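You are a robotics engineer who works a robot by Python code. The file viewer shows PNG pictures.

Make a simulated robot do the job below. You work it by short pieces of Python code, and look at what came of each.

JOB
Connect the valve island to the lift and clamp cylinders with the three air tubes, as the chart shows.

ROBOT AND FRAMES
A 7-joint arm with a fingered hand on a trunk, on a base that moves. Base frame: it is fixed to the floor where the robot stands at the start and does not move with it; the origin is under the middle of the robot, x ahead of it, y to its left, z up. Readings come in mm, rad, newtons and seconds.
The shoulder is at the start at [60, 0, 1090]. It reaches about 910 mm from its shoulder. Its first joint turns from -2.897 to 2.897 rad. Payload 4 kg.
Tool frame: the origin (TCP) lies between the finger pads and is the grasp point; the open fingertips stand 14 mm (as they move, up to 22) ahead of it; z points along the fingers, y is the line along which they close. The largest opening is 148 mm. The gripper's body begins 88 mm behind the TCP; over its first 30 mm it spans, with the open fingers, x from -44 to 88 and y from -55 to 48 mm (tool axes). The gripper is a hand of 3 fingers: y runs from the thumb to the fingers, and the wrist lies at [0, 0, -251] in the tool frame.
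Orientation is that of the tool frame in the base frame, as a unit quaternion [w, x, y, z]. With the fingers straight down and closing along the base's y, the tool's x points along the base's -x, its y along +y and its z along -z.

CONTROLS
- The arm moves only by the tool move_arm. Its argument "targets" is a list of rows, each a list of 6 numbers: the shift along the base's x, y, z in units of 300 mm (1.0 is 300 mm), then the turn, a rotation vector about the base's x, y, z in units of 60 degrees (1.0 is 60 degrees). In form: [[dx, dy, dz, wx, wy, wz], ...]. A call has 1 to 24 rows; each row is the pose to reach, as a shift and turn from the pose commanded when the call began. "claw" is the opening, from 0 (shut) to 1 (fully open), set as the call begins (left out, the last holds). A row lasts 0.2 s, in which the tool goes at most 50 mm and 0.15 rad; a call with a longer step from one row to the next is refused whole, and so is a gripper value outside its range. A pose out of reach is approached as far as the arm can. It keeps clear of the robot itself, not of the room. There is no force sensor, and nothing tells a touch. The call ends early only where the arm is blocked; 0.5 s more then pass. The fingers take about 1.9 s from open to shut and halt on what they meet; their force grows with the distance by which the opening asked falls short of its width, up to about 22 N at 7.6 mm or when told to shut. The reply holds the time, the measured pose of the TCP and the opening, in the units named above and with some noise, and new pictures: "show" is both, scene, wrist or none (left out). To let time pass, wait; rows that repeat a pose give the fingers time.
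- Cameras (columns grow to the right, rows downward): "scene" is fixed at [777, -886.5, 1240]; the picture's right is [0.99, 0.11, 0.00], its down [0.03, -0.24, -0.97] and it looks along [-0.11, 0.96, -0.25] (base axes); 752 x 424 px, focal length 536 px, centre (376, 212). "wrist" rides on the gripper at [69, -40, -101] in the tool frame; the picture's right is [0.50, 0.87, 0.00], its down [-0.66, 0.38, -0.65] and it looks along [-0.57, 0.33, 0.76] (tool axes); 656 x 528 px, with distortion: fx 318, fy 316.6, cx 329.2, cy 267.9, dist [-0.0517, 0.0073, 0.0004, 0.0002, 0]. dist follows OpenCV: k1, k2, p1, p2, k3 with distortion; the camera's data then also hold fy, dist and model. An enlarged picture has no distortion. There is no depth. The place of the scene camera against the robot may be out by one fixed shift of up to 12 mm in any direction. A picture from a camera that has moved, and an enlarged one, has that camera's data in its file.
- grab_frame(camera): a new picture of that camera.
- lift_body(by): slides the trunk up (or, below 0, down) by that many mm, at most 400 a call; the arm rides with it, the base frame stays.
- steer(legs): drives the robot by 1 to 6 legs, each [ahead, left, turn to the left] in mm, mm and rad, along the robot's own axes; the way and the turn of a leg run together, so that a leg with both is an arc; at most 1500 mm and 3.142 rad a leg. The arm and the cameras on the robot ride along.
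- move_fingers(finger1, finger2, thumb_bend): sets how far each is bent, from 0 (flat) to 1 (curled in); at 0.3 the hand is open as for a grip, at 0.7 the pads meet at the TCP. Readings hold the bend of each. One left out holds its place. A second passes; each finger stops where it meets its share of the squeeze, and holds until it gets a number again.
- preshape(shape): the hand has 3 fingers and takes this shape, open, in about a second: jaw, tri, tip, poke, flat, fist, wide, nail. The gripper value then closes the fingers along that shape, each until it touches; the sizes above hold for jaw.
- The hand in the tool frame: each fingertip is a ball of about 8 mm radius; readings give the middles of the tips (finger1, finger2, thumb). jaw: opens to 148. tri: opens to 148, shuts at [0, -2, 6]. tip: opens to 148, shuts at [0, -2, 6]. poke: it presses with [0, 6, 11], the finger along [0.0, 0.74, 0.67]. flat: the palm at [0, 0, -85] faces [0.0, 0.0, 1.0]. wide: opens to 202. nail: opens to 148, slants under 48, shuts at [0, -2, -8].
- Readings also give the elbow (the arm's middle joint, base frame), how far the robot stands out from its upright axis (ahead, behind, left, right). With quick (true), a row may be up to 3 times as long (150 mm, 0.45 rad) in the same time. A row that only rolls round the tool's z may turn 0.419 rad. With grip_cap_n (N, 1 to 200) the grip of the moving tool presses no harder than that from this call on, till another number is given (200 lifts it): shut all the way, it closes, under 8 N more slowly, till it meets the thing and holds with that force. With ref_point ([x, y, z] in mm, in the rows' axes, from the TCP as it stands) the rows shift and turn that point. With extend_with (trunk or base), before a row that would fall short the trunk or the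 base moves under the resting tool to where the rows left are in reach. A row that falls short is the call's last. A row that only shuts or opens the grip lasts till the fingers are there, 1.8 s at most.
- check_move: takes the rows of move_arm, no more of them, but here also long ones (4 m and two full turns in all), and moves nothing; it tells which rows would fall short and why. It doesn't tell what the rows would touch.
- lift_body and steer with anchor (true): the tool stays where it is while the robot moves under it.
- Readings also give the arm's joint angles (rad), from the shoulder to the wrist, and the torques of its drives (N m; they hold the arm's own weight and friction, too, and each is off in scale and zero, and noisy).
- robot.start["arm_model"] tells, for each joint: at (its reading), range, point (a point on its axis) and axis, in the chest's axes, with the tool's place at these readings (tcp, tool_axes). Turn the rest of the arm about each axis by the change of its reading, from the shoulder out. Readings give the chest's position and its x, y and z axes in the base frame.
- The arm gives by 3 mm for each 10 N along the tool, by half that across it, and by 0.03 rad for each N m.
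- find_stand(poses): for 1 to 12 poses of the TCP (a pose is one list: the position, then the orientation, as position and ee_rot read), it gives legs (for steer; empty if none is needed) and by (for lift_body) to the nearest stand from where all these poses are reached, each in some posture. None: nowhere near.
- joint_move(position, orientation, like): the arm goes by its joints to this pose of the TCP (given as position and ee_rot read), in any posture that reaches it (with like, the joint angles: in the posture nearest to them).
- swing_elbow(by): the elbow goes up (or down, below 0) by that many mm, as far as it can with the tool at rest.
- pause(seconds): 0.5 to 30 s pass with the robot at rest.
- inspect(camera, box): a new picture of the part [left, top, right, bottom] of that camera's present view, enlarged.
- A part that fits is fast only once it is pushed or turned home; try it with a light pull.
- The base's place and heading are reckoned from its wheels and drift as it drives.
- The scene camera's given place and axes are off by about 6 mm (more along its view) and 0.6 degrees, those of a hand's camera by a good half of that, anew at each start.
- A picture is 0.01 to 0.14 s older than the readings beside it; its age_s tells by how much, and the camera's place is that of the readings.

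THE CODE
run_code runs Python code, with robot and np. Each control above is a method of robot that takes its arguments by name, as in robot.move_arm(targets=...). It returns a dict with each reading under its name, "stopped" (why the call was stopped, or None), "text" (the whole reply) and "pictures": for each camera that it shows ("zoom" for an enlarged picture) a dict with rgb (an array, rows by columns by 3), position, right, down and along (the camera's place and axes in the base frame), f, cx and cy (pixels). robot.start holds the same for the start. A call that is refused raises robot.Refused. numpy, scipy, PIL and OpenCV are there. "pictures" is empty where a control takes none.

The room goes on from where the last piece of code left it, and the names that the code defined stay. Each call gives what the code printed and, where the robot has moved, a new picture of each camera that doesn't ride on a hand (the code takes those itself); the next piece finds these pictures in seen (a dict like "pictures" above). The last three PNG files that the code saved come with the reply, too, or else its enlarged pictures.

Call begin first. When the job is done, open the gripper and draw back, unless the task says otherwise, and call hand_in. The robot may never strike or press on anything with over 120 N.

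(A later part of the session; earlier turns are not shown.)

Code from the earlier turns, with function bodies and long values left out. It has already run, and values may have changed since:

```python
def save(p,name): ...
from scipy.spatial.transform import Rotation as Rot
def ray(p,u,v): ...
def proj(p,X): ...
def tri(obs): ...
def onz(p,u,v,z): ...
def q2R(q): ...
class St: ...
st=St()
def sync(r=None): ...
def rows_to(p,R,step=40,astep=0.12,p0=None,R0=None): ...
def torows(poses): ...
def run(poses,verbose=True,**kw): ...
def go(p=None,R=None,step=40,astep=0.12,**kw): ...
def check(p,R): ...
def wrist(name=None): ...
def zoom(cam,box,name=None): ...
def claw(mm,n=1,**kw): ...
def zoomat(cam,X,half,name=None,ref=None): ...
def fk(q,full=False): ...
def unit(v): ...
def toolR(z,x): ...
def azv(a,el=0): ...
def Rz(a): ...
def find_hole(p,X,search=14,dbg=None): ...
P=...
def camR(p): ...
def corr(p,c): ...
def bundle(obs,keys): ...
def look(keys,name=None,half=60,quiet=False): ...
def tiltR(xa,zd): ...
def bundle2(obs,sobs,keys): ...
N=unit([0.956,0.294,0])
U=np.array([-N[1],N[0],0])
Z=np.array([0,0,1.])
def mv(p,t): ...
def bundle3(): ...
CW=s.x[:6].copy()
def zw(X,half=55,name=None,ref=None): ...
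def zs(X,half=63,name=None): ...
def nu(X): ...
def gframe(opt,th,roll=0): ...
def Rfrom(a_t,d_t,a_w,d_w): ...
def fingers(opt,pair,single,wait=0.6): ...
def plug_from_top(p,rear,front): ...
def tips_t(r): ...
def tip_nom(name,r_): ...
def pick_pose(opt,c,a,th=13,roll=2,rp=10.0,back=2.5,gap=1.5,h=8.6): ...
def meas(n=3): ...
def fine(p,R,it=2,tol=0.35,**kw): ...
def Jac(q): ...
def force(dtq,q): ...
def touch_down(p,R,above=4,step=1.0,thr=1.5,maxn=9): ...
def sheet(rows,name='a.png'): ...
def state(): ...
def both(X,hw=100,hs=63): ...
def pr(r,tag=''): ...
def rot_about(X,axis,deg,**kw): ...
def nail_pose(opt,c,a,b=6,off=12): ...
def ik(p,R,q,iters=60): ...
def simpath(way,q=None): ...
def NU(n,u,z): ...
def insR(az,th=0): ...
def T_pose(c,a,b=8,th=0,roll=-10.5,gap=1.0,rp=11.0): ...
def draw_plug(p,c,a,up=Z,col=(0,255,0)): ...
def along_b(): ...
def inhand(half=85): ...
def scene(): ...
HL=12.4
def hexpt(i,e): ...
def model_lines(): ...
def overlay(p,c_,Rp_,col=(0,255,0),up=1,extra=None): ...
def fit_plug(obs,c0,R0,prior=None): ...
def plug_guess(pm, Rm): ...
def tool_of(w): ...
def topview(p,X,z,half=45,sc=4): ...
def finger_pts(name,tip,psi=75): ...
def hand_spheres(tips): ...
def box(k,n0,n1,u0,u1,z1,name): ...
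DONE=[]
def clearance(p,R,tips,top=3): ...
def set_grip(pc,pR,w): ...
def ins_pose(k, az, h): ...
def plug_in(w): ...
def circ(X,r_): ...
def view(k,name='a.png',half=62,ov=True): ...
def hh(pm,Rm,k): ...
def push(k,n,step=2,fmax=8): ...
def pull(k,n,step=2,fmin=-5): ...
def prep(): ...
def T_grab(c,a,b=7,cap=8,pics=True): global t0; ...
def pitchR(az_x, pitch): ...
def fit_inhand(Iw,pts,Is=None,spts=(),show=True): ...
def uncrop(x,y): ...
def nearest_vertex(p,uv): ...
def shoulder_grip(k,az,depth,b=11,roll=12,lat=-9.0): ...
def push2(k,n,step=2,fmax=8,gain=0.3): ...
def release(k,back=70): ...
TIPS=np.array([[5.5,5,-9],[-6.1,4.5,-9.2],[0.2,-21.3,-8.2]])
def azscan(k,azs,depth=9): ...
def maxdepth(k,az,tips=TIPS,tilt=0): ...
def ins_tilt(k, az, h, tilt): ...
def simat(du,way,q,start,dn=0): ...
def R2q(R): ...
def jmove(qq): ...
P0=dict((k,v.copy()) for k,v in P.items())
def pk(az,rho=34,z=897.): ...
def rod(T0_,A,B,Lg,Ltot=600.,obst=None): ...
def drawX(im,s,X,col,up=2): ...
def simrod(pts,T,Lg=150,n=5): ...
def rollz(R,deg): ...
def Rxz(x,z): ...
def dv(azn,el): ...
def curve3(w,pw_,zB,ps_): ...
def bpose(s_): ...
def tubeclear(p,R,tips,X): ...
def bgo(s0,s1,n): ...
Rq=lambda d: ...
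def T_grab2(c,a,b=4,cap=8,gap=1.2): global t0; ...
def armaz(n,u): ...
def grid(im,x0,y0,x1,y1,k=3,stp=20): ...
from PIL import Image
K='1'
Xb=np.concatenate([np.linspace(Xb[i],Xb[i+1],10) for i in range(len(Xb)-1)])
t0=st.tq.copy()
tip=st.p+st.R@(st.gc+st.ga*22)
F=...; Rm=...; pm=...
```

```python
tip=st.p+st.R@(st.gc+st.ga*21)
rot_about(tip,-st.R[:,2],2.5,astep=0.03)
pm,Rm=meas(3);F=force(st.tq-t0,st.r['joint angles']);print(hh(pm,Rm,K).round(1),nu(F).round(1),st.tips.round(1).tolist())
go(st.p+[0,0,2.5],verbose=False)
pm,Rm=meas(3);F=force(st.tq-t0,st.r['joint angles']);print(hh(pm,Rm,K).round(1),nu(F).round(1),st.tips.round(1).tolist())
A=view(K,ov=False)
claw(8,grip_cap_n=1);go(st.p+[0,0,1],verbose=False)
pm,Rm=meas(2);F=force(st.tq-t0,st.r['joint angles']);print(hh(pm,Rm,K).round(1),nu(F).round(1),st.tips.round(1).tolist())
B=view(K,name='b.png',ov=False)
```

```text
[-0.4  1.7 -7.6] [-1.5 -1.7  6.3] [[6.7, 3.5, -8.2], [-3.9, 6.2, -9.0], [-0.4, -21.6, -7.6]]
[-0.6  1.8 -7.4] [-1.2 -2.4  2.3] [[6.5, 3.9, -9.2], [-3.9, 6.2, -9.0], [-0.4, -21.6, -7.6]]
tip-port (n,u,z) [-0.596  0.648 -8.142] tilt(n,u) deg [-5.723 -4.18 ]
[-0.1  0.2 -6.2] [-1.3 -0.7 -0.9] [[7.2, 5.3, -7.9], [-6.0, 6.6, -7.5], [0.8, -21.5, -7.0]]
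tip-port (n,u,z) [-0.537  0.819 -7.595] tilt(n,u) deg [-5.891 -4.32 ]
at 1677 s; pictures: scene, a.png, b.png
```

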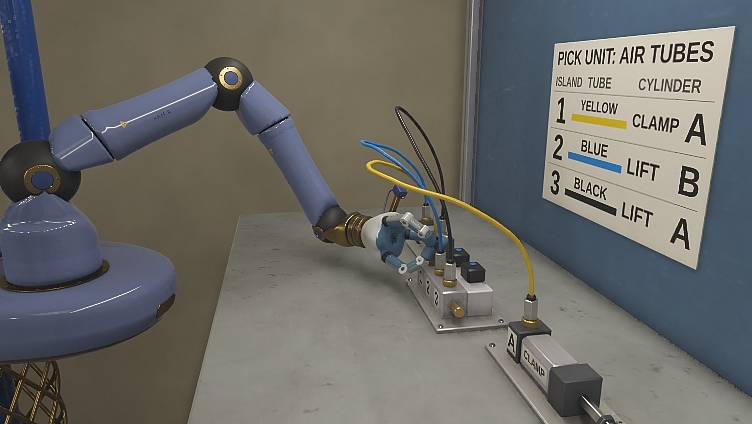

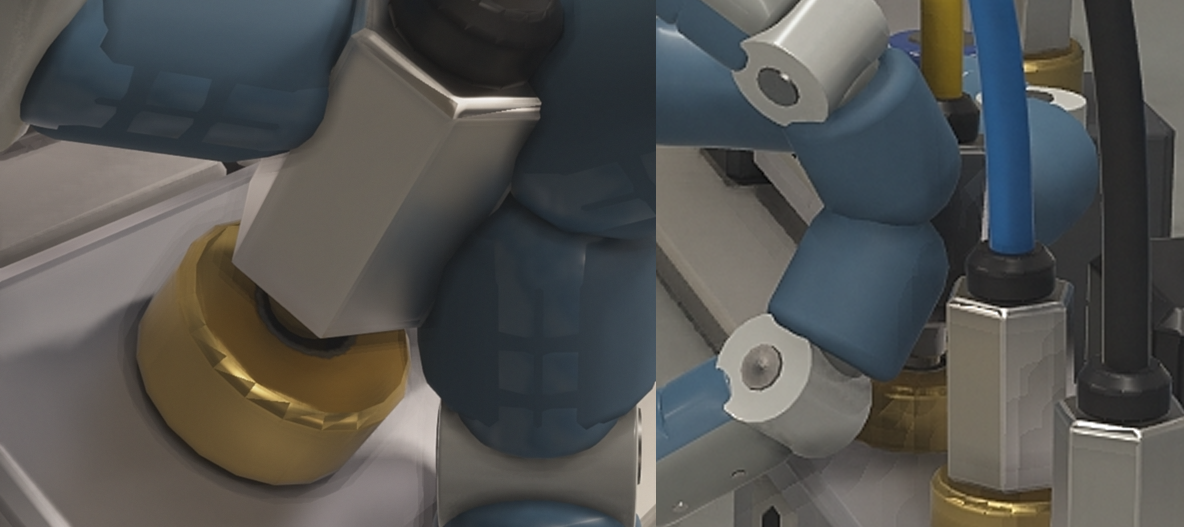

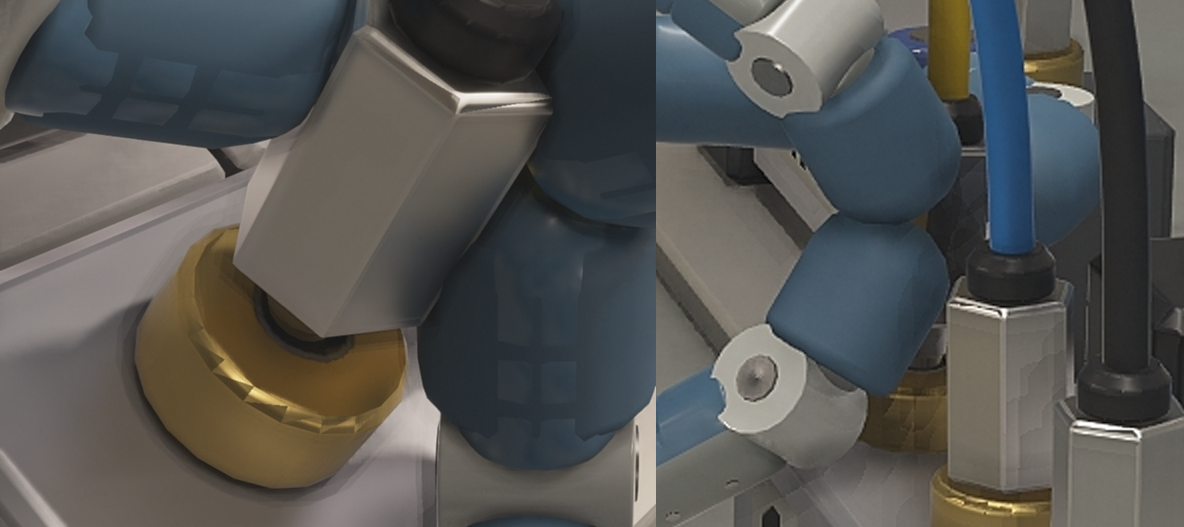

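```python
claw(18,grip_cap_n=3)
pm,Rm=meas(2);F=force(st.tq-t0,st.r['joint angles']);print(hh(pm,Rm,K).round(1),nu(F).round(1),st.tips.round(1).tolist())
A=view(K,ov=False)
```

```text
[-0.3  1.  -4.7] [-0.8  0.1  2.3] [[10.1, 7.4, -8.0], [-9.2, 9.4, -8.4], [0.2, -20.8, -6.3]]
tip-port (n,u,z) [-0.455 -0.199 -5.852] tilt(n,u) deg [-6.052 -4.379]
at 1680 s; pictures: scene, a.png
```

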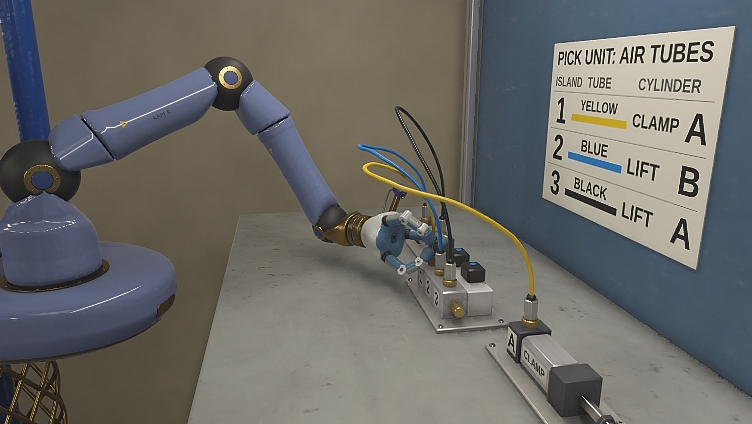

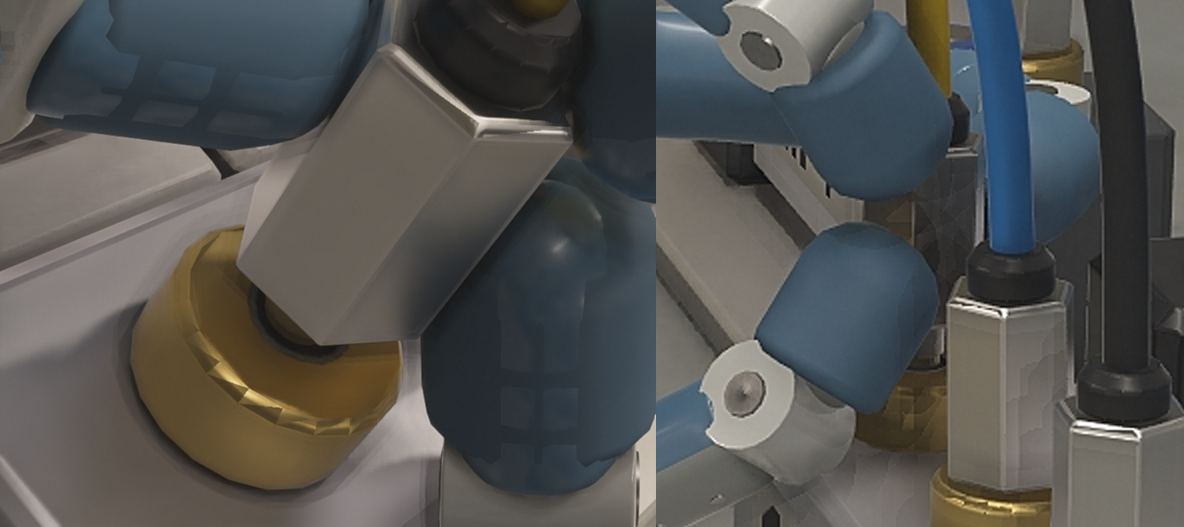

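```python
go(st.p+[0,0,3],verbose=False);claw(23,grip_cap_n=3);robot.move_fingers(thumb_bend=0.52)
pm,Rm=meas(2);F=force(st.tq-t0,st.r['joint angles']);print(hh(pm,Rm,K).round(1),nu(F).round(1),st.tips.round(1).tolist())
A=view(K,ov=False)
G_old=(st.gc.copy(),st.ga.copy(),st.gR.copy())
P[K]=P0[K]+N*0.3+U*1.3-Z*1.0
for az in (-45,-52):
    p1,R1=shoulder_grip(K,az,7,b=10.5,lat=-7)
    print(az,nu(p1-st.p),np.degrees(Rot.from_matrix(R1@st.R.T).as_rotvec()),clearance(p1,R1,st.tips,4),clearance(p1-Z*7,R1,TIPS,4))
print(clearance(pm,Rm,st.tips,4))
```

```text
[ 1.4  1.3 -3.7] [ 0.  -0.4  0.1] [[12.0, 10.4, -7.9], [-11.2, 9.9, -7.8], [0.3, -27.6, -6.3]]
tip-port (n,u,z) [-0.63   0.393 -2.761] tilt(n,u) deg [-5.881 -4.502]
-45 [-2.215  1.205  3.825] [-5.989  6.467  6.808] [(6.2, 'manif', 'finger2.1'), (6.8, 'sol1', 'thumb_b.0'), (8.7, 'port1', 'finger2.0'), (19.7, 'port2', 'finger2.0')] [(3.3, 'manif', 'finger2.1'), (4.2, 'port1', 'finger2.0'), (6.2, 'sol1', 'thumb_b.0'), (19.0, 'valves', 'thumb_b.1')]
-52 [-3.306  1.001  3.825] [-5.579  6.817 -0.178] [(4.0, 'sol1', 'thumb_b.0'), (6.9, 'manif', 'finger2.1'), (8.7, 'port1', 'finger2.0'), (21.7, 'port2', 'finger2.0')] [(2.1, 'sol1', 'thumb_b.1'), (4.0, 'manif', 'finger2.1'), (4.2, 'port1', 'finger2.0'), (18.4, 'valves', 'thumb_b.1')]
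[(-3.2, 'manif', 'finger2.1'), (-0.5, 'port1', 'finger2.0'), (4.4, 'sol1', 'thumb_b.0'), (21.7, 'plate', 'finger2.2')]
at 1688 s; pictures: scene, a.png
```

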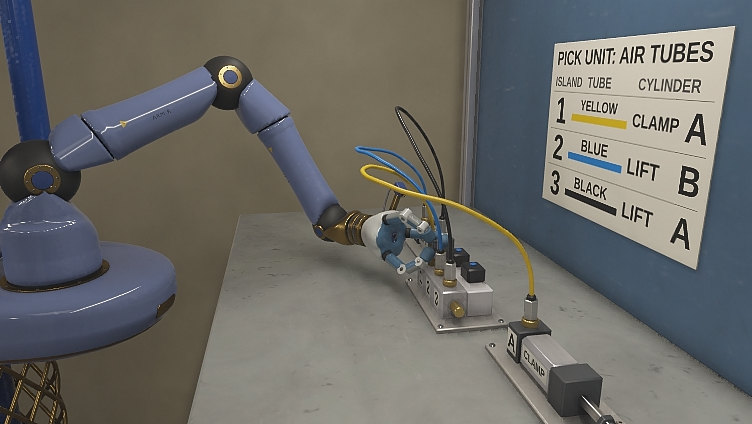

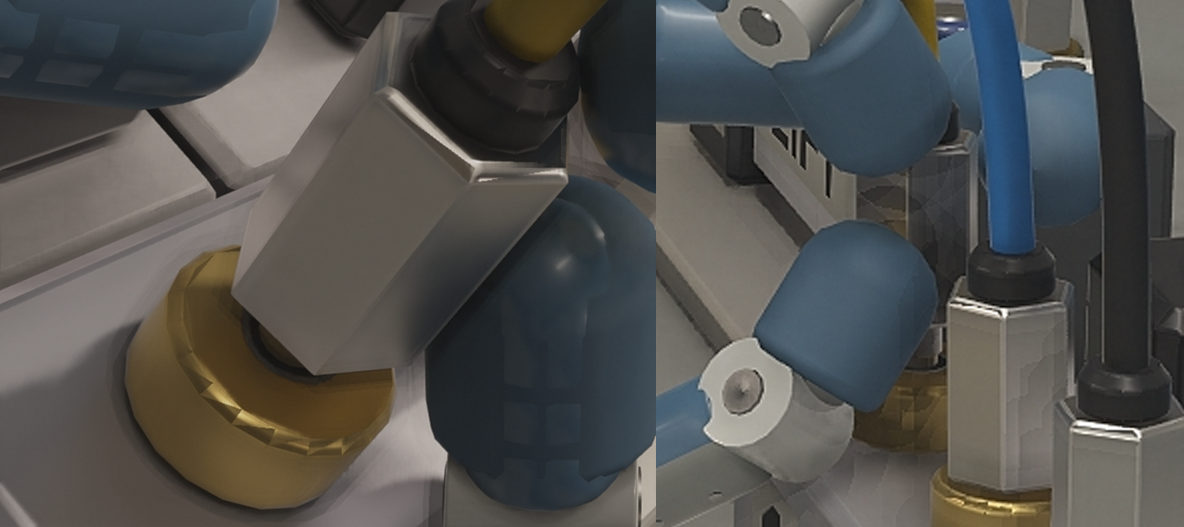

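```python
AZ=-46
p1,R1=shoulder_grip(K,AZ,7,b=10.5,lat=-7)
go(st.p+[0,0,3],verbose=False)
fine(p1,R1,step=3,astep=0.04,it=1)
meas(3);t0=st.tq.copy()
A=view(K,ov=False)
claw(8,grip_cap_n=4)
pm,Rm=meas(2);F=force(st.tq-t0,st.r['joint angles']);print(hh(pm,Rm,K).round(1),nu(F).round(1),st.tips.round(1).tolist())
B=view(K,name='b.png',ov=False)
```

```text
fine [773.8 -24.9 974.2] err [-0.729 -0.205  0.001] rot err [0.064 0.006 0.132] q [-0.714, 0.979, -0.328, 1.798, 1.127, -1.148, 1.141]
tip-port (n,u,z) [-2.87   2.013 -7.8  ] tilt(n,u) deg [ 0.011 -0.034]
[-0.8 -0.1 -7. ] [ 0.  -0.2  0. ] [[7.8, 5.8, -8.5], [-8.9, 6.4, -8.5], [-0.5, -20.0, -8.1]]
tip-port (n,u,z) [-2.787  1.925 -7.832] tilt(n,u) deg [ 0.025 -0.011]
at 1695 s; pictures: scene, a.png, b.png
```

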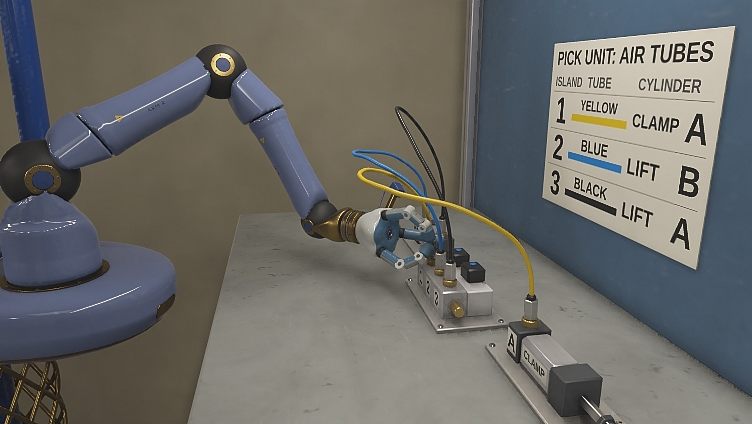

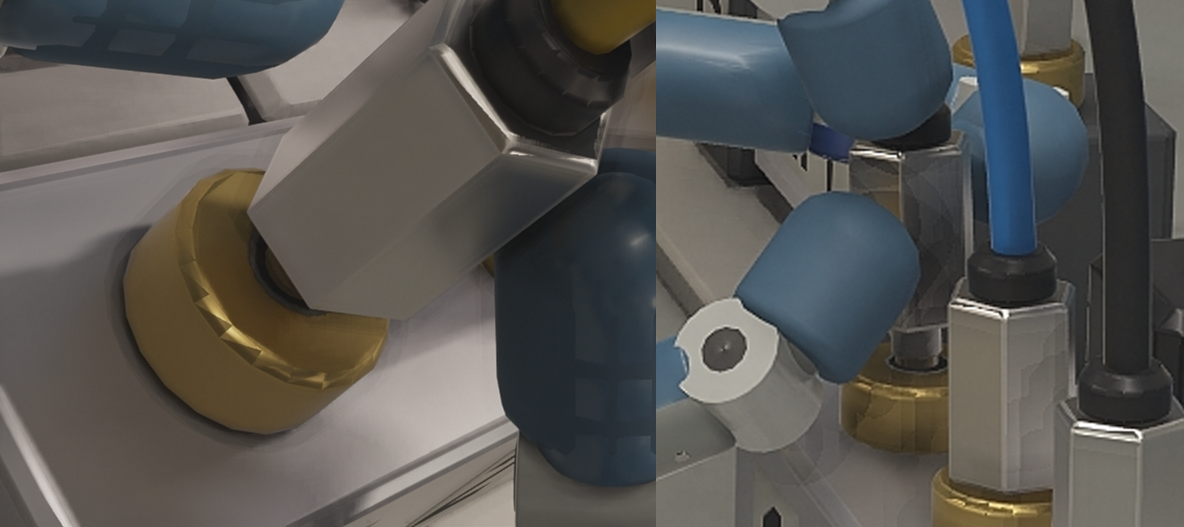

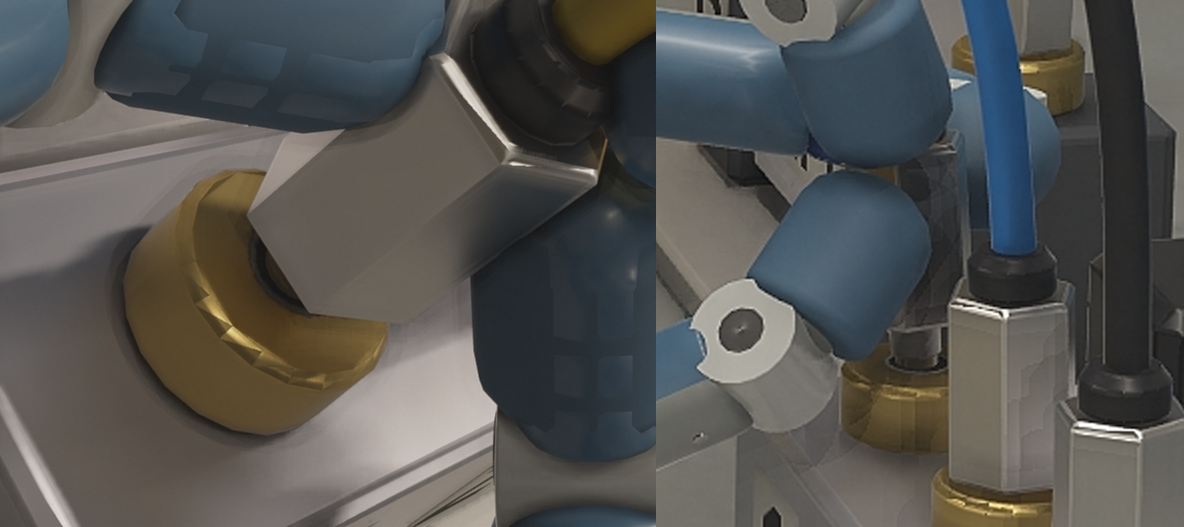

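```python
go(st.p+N*1.5,verbose=False)
claw(0,grip_cap_n=200)
pm,Rm=meas(2);F=force(st.tq-t0,st.r['joint angles']);print(hh(pm,Rm,K).round(1),nu(F).round(1),st.tips.round(1).tolist())
A=view(K,ov=False)
push2(K,2,2,12)
B=view(K,name='b.png',ov=False)
```

```text
[ 0.2  1.8 -6.8] [-0.2 -0.2  1.6] [[6.2, 4.7, -9.6], [-6.2, 6.3, -10.2], [-0.2, -19.0, -7.9]]
tip-port (n,u,z) [-1.056 -0.102 -7.565] tilt(n,u) deg [0.085 0.026]
cmd h -9.0 meas [ 0.4  1.8 -7.1] F [ 0.1 -0.4  5.7] [[6.2, 4.7, -9.6], [-5.1, 5.9, -10.0], [-0.2, -19.0, -7.9]]
cmd h -11.0 meas [ 0.4  1.9 -7.3] F [ 0.2 -0.3  8.1] [[6.2, 4.7, -9.6], [-5.1, 5.9, -10.0], [-0.2, -19.0, -7.9]]
tip-port (n,u,z) [-0.737  1.54  -8.429] tilt(n,u) deg [ 0.226 -0.009]
at 1701 s; pictures: scene, a.png, b.png
```

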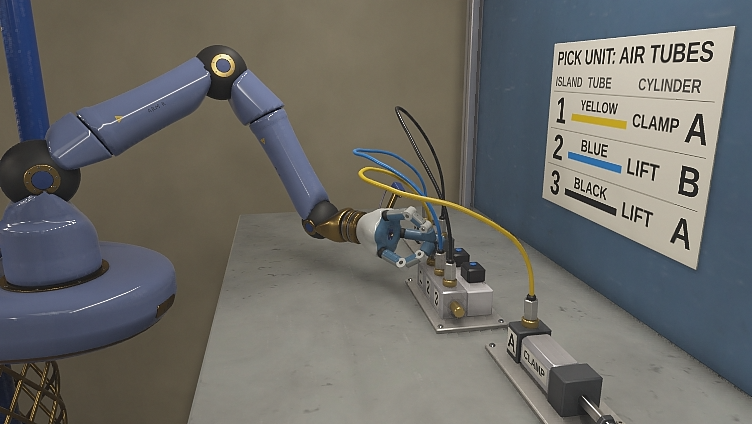

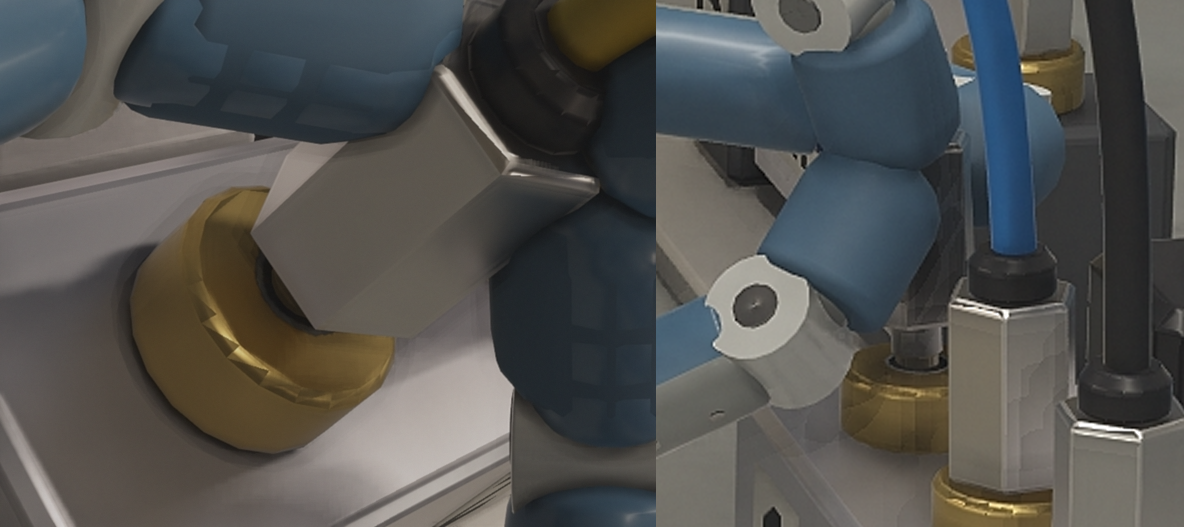

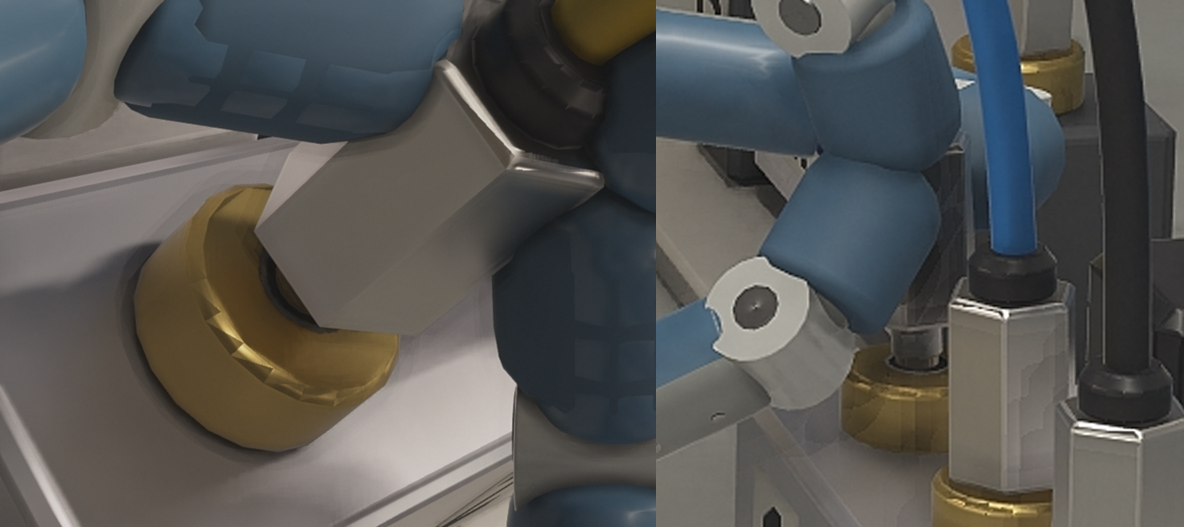

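```python
Iw,Is=st.z,st.zs
u0,v0=(proj(Is,P[K]+Z*15)[0]*2).astype(int);u0=max(0,u0-264);v0=max(0,v0-264)
sp=lambda x,y:((x-656+u0+.5)/2-.5,(y+v0+.5)/2-.5)
pc,pR=plug_in(Iw)
ob=[(Iw,hexpt(*k),uv) for k,uv in {(2,-1):(442,60),(1,-1):(517,158),(0,-1):(607,178),(2,1):(256,232),(1,1):(320,326),(0,1):(412,334)}.items()]+[(Is,np.array([0,0,HL+4.5]),sp(917,349),0.5)]
pc,pR=fit_plug(ob,pc,pR)
print('tip',nu(pc+pR[:,2]*26.3-P[K]),'at rim',nu(pc+pR[:,2]*19.3-P[K]),'stem dir deg',np.degrees(nu(pR[:,2])[:2]))
print('hole',nu(onz(Iw,300,280,P[K][2])-P[K]))
sheet([[overlay(Iw,pc,pR,extra=[circ(P[K],3.9),circ(P[K],10.5)]),overlay(Is,pc,pR,up=2,extra=[circ(P[K],3.9),circ(P[K],10.5)])[v0:v0+527,u0:u0+528]]])
```

```text
res [-0.   -0.12  0.    0.14 -0.01  0.01 -0.08  0.01  0.12 -0.1  -0.03 -0.02 -0.17  0.07]
tip [-0.193  0.069 -7.299] at rim [-0.305  0.397 -0.308] stem dir deg [ 0.918 -2.69 ]
hole [0.105 0.566 0.   ]
at 1701 s; pictures: a.png
```

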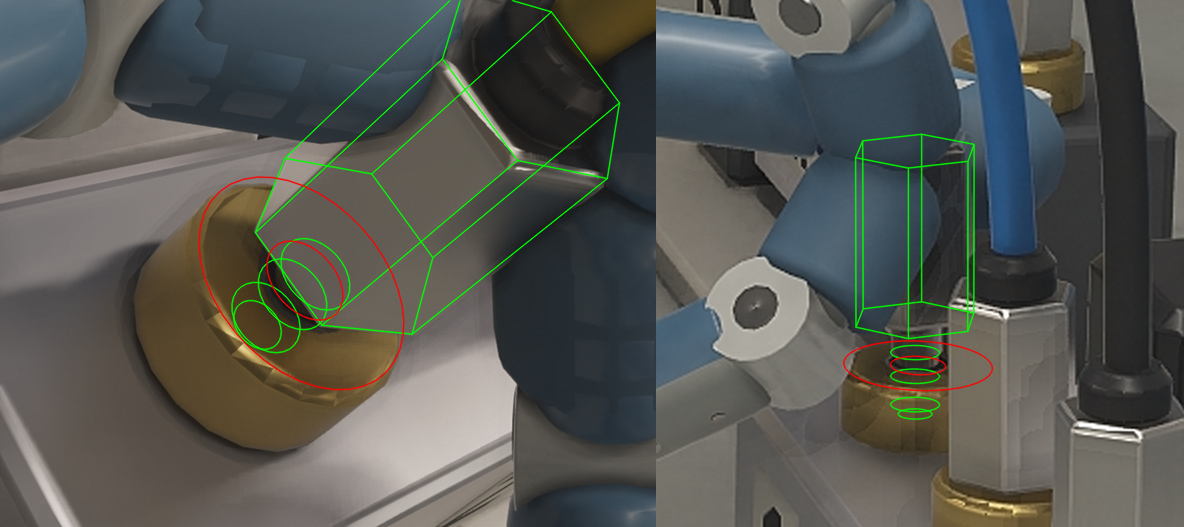

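```python
go(st.p+N*0.9-U*1.2,verbose=False)
pm,Rm=meas(2);F=force(st.tq-t0,st.r['joint angles']);print(hh(pm,Rm,K).round(1),nu(F).round(1),st.tips.round(1).tolist())
push2(K,4,2,17,gain=0.15)
B=view(K,name='b.png',ov=False)
```

```text
[ 1.6 -0.1 -8. ] [-0.6  0.8  8.1] [[6.2, 4.7, -9.6], [-5.1, 5.9, -10.0], [-0.2, -19.0, -7.9]]
cmd h -13.0 meas [ 1.6 -0.1 -8.6] F [ 0.   1.  10.7] [[6.2, 4.7, -9.6], [-5.1, 5.9, -10.0], [-0.2, -19.0, -7.9]]
cmd h -15.0 meas [ 1.7  0.1 -9. ] F [ 0.2  0.2 12.6] [[7.1, 4.9, -10.4], [-5.1, 5.9, -10.0], [-0.2, -19.0, -7.9]]
cmd h -17.0 meas [  1.6   0.2 -10.3] F [ 0.6 -0.2 16. ] [[6.7, 5.1, -9.5], [-5.1, 5.9, -10.0], [-0.2, -19.0, -7.9]]
cmd h -19.0 meas [  0.6   0.8 -13.4] F [ 0.5  0.3 12.8] [[7.6, 6.4, -9.6], [-4.9, 7.6, -10.5], [-0.4, -18.1, -8.5]]
tip-port (n,u,z) [  1.096   2.023 -14.648] tilt(n,u) deg [0.348 0.211]
at 1709 s; pictures: scene, b.png
```

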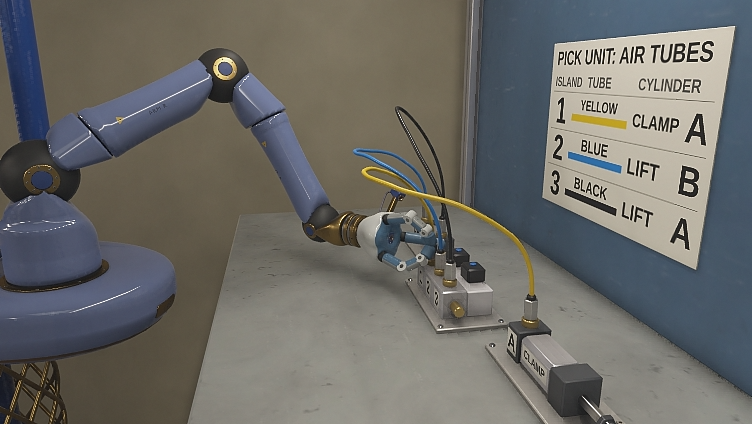

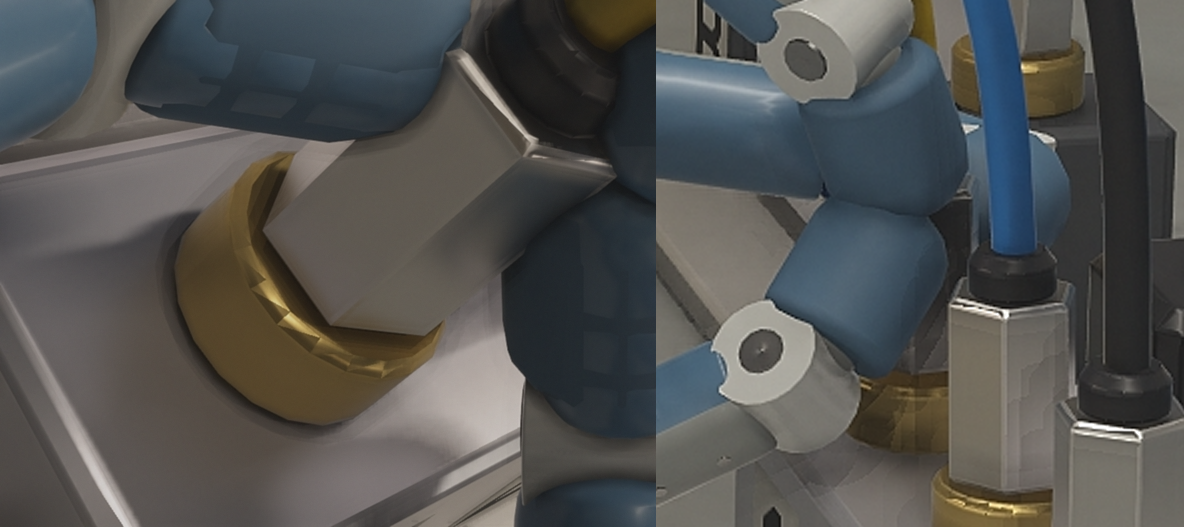

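```python
push2(K,1,2,17,gain=0.15)
A=view(K,name='a.png',ov=False)
go(st.p+[0,0,7],step=4,verbose=False)
pull(K,6,1.5,-6)
B=view(K,name='b.png',ov=False)
```

```text
cmd h -21.0 meas [  1.9   1.3 -16.3] F [ 0.3 -0.1 15.1] [[7.6, 6.4, -9.6], [-4.0, 6.8, -9.6], [0.5, -18.5, -7.1]]
tip-port (n,u,z) [  0.443   0.302 -15.641] tilt(n,u) deg [0.35  0.266]
cmd h -12.5 meas [  1.5  -0.9 -12.3] F [-0.7 -0.  -3.5]
cmd h -11.0 meas [  1.3  -0.5 -10.3] F [ -1.6  -1.1 -11. ]
tip-port (n,u,z) [  0.204  -0.749 -12.279] tilt(n,u) deg [-0.065 -0.126]
at 1714 s; pictures: scene, a.png, b.png
```

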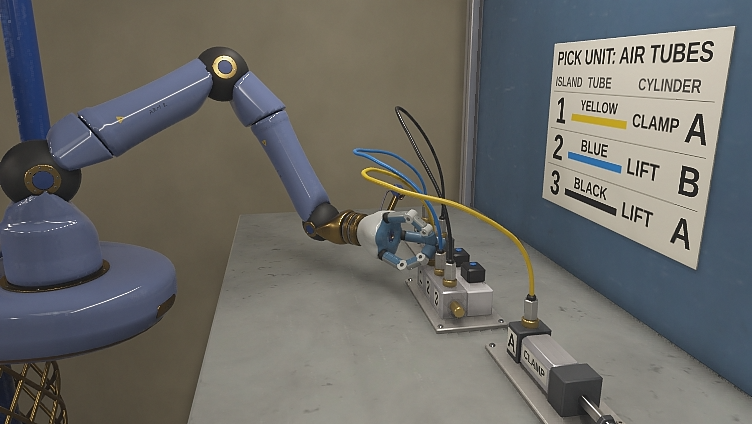

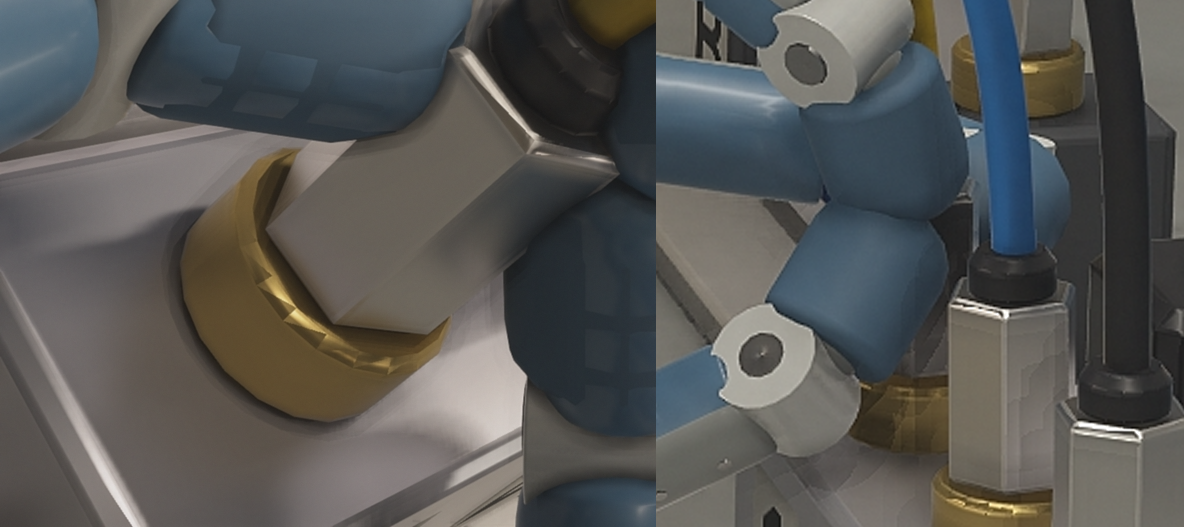

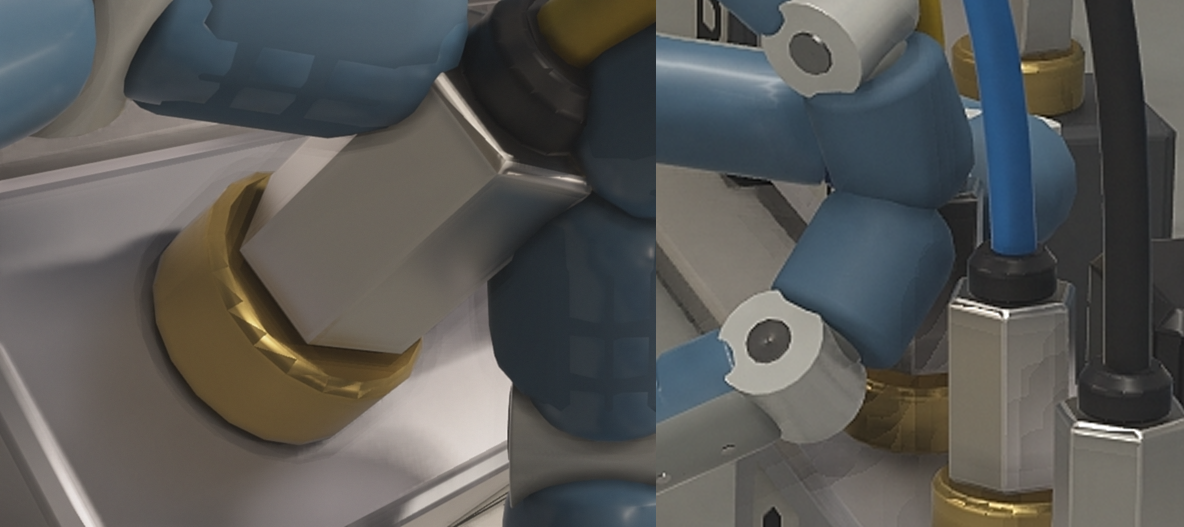

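```python
DONE.append('1')
go(st.p-[0,0,2.5],verbose=False)
claw(8,grip_cap_n=1);claw(18,grip_cap_n=3)
go(st.p+[0,0,5],verbose=False);claw(24,grip_cap_n=3);robot.move_fingers(thumb_bend=0.52)
pm,Rm=meas(2);F=force(st.tq-t0,st.r['joint angles']);print(nu(F).round(1),st.tips.round(1).tolist())
A=view(K,name='a.png',ov=False)
go(st.p-st.R[:,2]*25,step=6,verbose=False)
pm,Rm=meas(2);F=force(st.tq-t0,st.r['joint angles']);print(nu(F).round(1),nu(pm))
w=wrist('w.png');z=robot.inspect(camera='scene',box=[300,110,560,310])['pictures']['zoom'];save(z,'z.png')
```

```text
[-0.3 -0.3  0.3] [[18.0, 10.4, -8.0], [-16.6, 10.1, -8.4], [-0.4, -28.1, -7.5]]
tip-port (n,u,z) [-0.39  -2.3   -9.213] tilt(n,u) deg [-0.043 -0.042]
[ 0.1 -0.   0.6] [ 716.325 -233.789  972.6  ]
at 1723 s; pictures: scene, a.png, w.png, z.png
```

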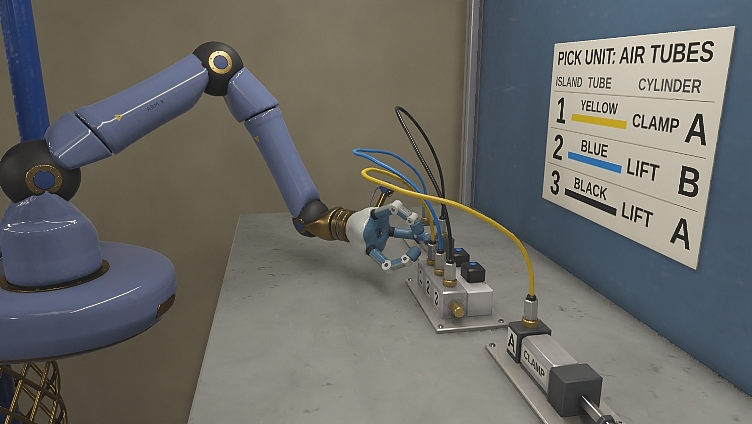

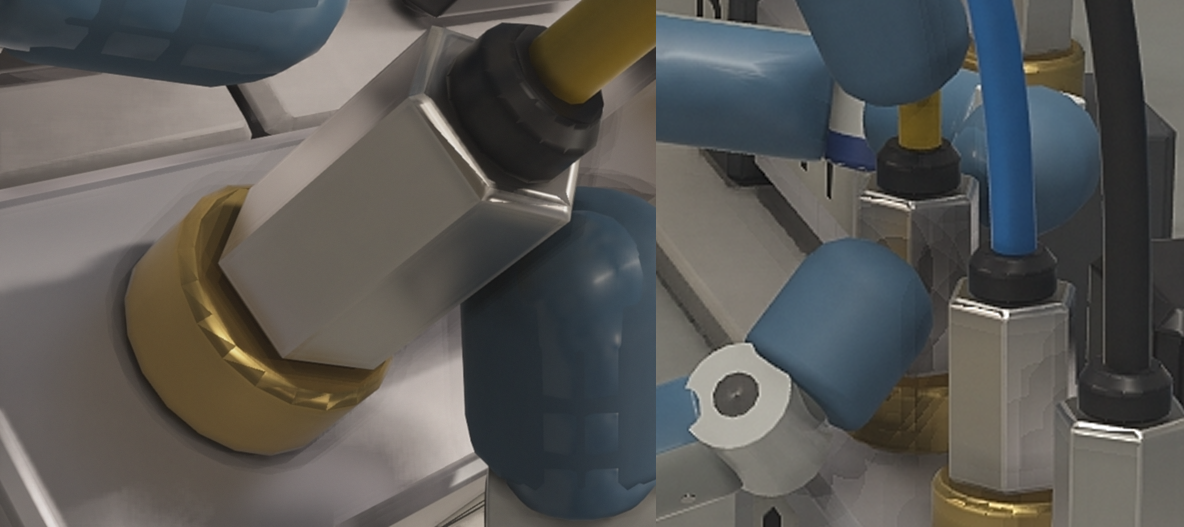

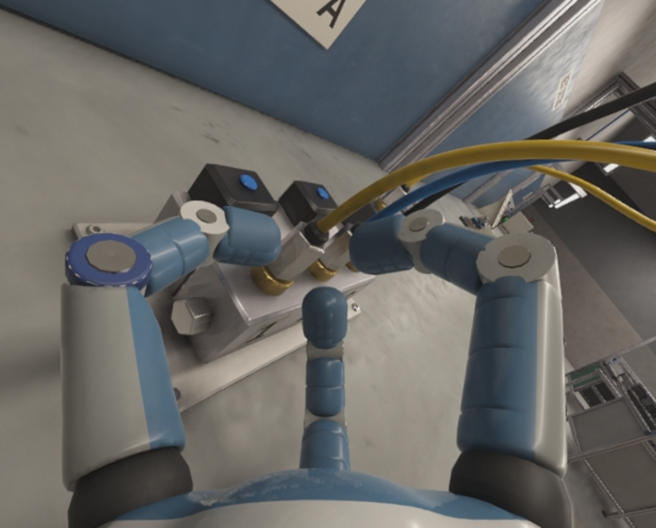

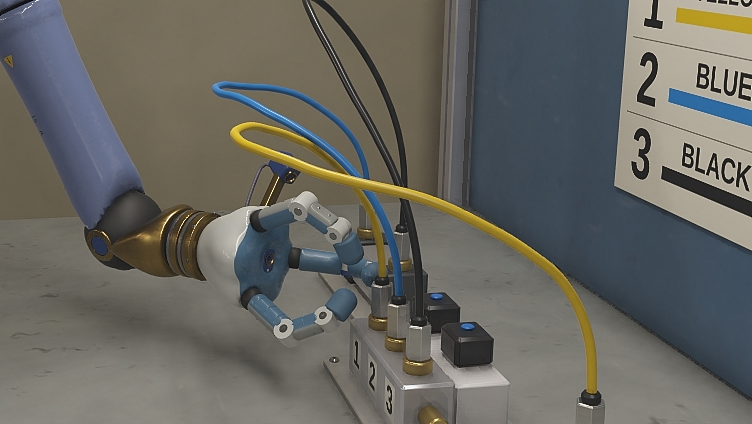

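```python
for n,u in ((690,-215),(640,-195),(590,-180)):
    go(NU(n,u,970),step=12,verbose=False)
    pm,Rm=meas(1);print(nu(pm),st.r['joint angles'],tubeclear(pm,Rm,st.tips,Xb))
w=wrist('w.png')
```

```text
[ 687.553 -214.06   969.9  ] [-0.792, 0.932, -0.284, 1.936, 1.185, -1.244, 1.183] (51, 'finger1.2')
[ 637.394 -195.495  969.7  ] [-0.876, 0.888, -0.265, 2.089, 1.239, -1.316, 1.26] (56, 'cam')
[ 587.845 -178.688  970.2  ] [-0.941, 0.852, -0.22, 2.231, 1.304, -1.391, 1.335] (81, 'cam')
at 1729 s; pictures: scene, w.png
```

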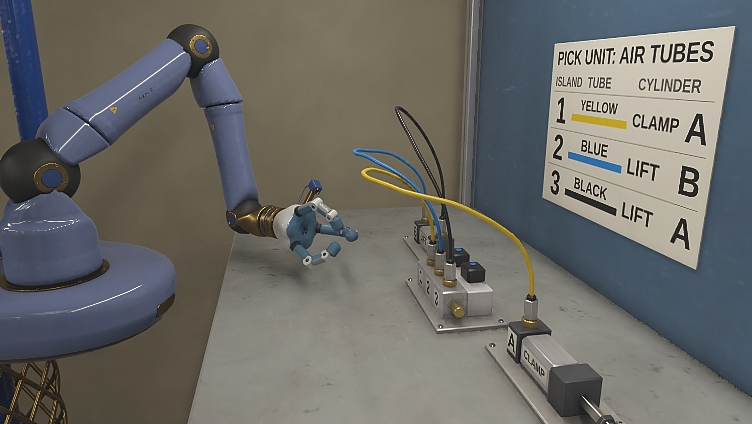

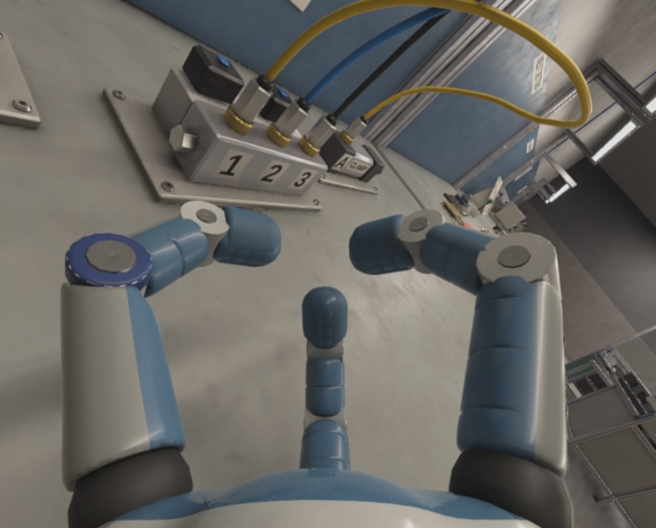

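```python
a1=robot.inspect(camera='wrist',box=[190,50,400,200])['pictures']['zoom']['rgb']
b1=zs(P['2']+Z*5,63)['rgb'];b2=zs(P['cA']+Z*5,63)['rgb'];b3=zs((P['lA']+P['lB'])/2+Z*5,63)['rgb']
b4=robot.inspect(camera='scene',box=[530,10,750,280])['pictures']['zoom']['rgb']
sheet([[b1,b2],[b3,b4]],'a.png');Image.fromarray(a1).save('b.png')
```

```text
at 1729 s; pictures: a.png, b.png
```

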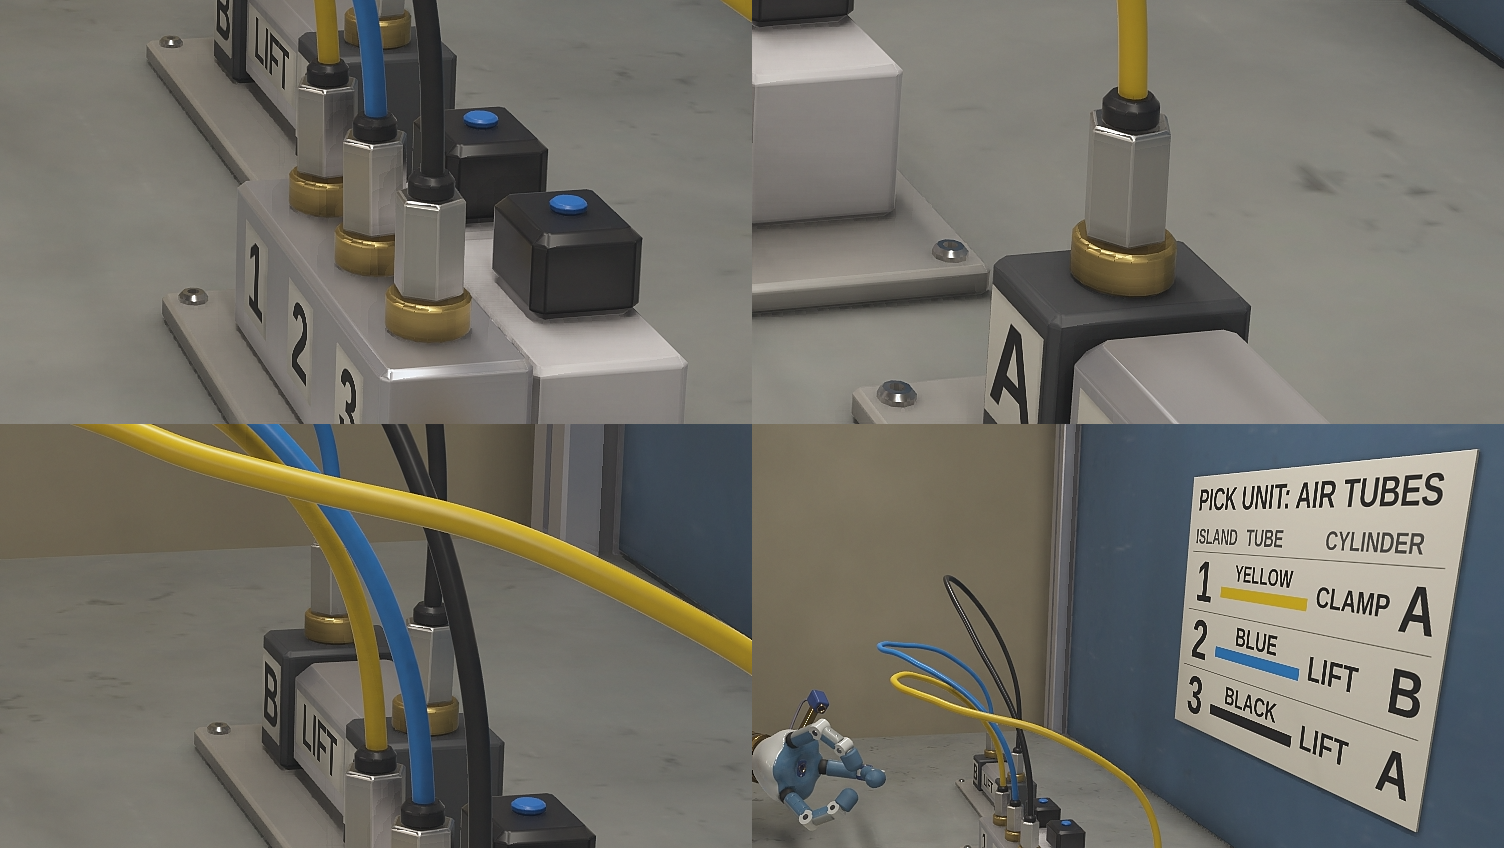

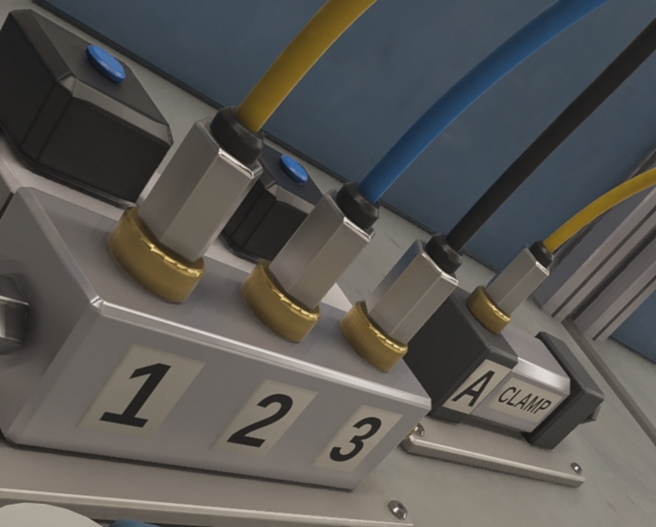

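```python
r=robot.steer(legs=[[-110,20,0]]);sync(r);print(r['stopped'],nu(np.array(r['position'])),r['joint angles'],r['chest position'])
way=[(NU(490,-130,1000),insR(-30,5)),(NU(510,-110,1010),insR(-12,0))]
simpath(way)
```

```text
None [ 488.753 -127.708  971.2  ] [-0.939, 0.85, -0.222, 2.229, 1.302, -1.391, 1.333] [-24.5, -81.5, 1090.7]
[ 507.   20. 1000.] [-0.88  0.64 -0.29  2.48  0.86 -1.33  1.65] err 0.0 elbow [ 190.   89. 1339.]
[ 520.   45. 1010.] [-0.81  0.71 -0.39  2.53  0.4  -1.52  1.82] err 0.0 elbow [ 215.   85. 1325.]
at 1730 s; pictures: scene
```

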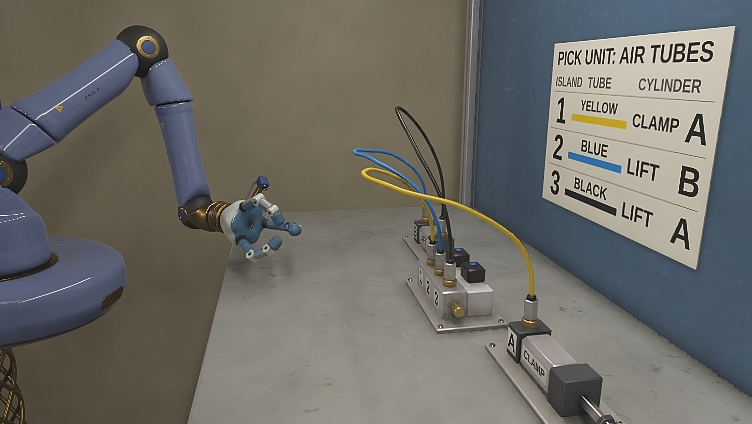

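```python
go(NU(490,-130,1020),insR(-30,3),step=15,astep=0.06,verbose=False)
go(NU(515,-100,1030),insR(-10,0),step=15,astep=0.06)
robot.preshape(shape='jaw');r=robot.move_arm(targets=[[0]*6],claw=1.0);st.r=r;r=robot.pause(seconds=3);print(r['opening'],r['position'])
w=wrist('w.png');wc=corr(w,CW)
z=zw((P['lA']+P['lB'])/2+Z*5,95,None,wc);save(z,'z.png')
```

```text
t 1733.9 pos [521.6, 55.9, 1029.2] err [-0.043  0.1   -0.8  ] ea 0.004 open 26.4 q [-0.78, 0.627, -0.368, 2.532, 0.346, -1.485, 1.766]
147.9 [521.4, 56.5, 1028.2]
at 1738 s; pictures: scene, w.png, z.png
```

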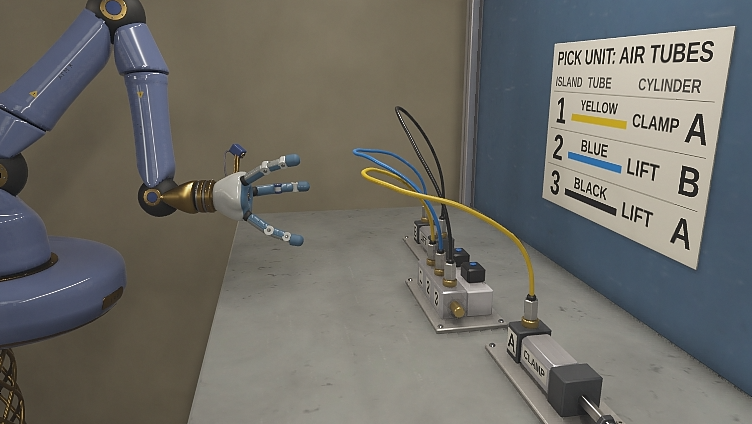

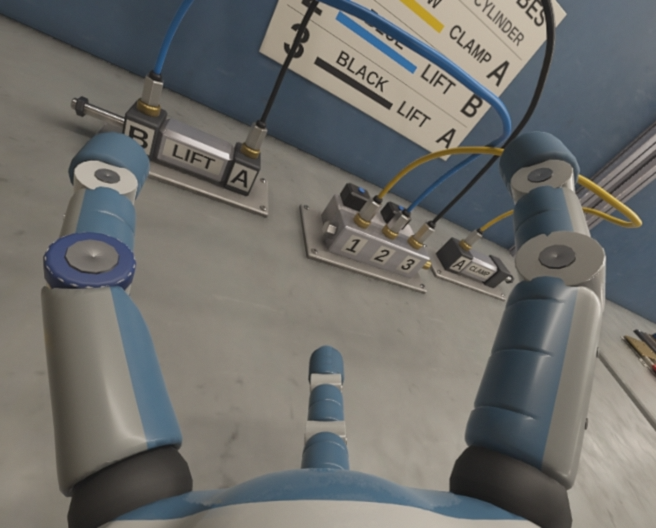

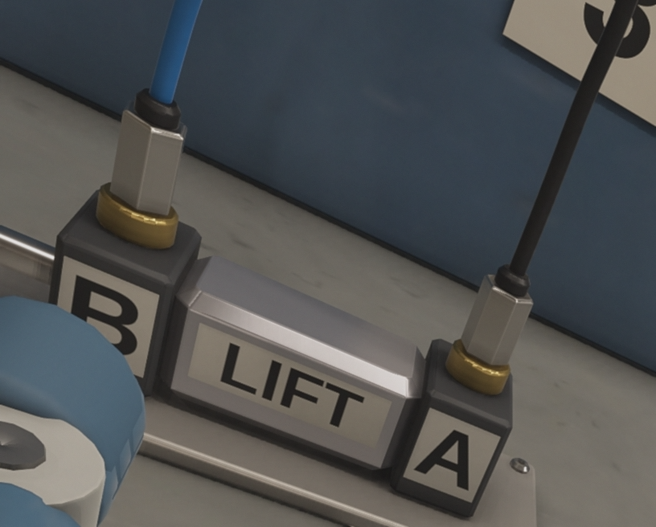

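Request:
hand_in()

```text
Handed in.
```

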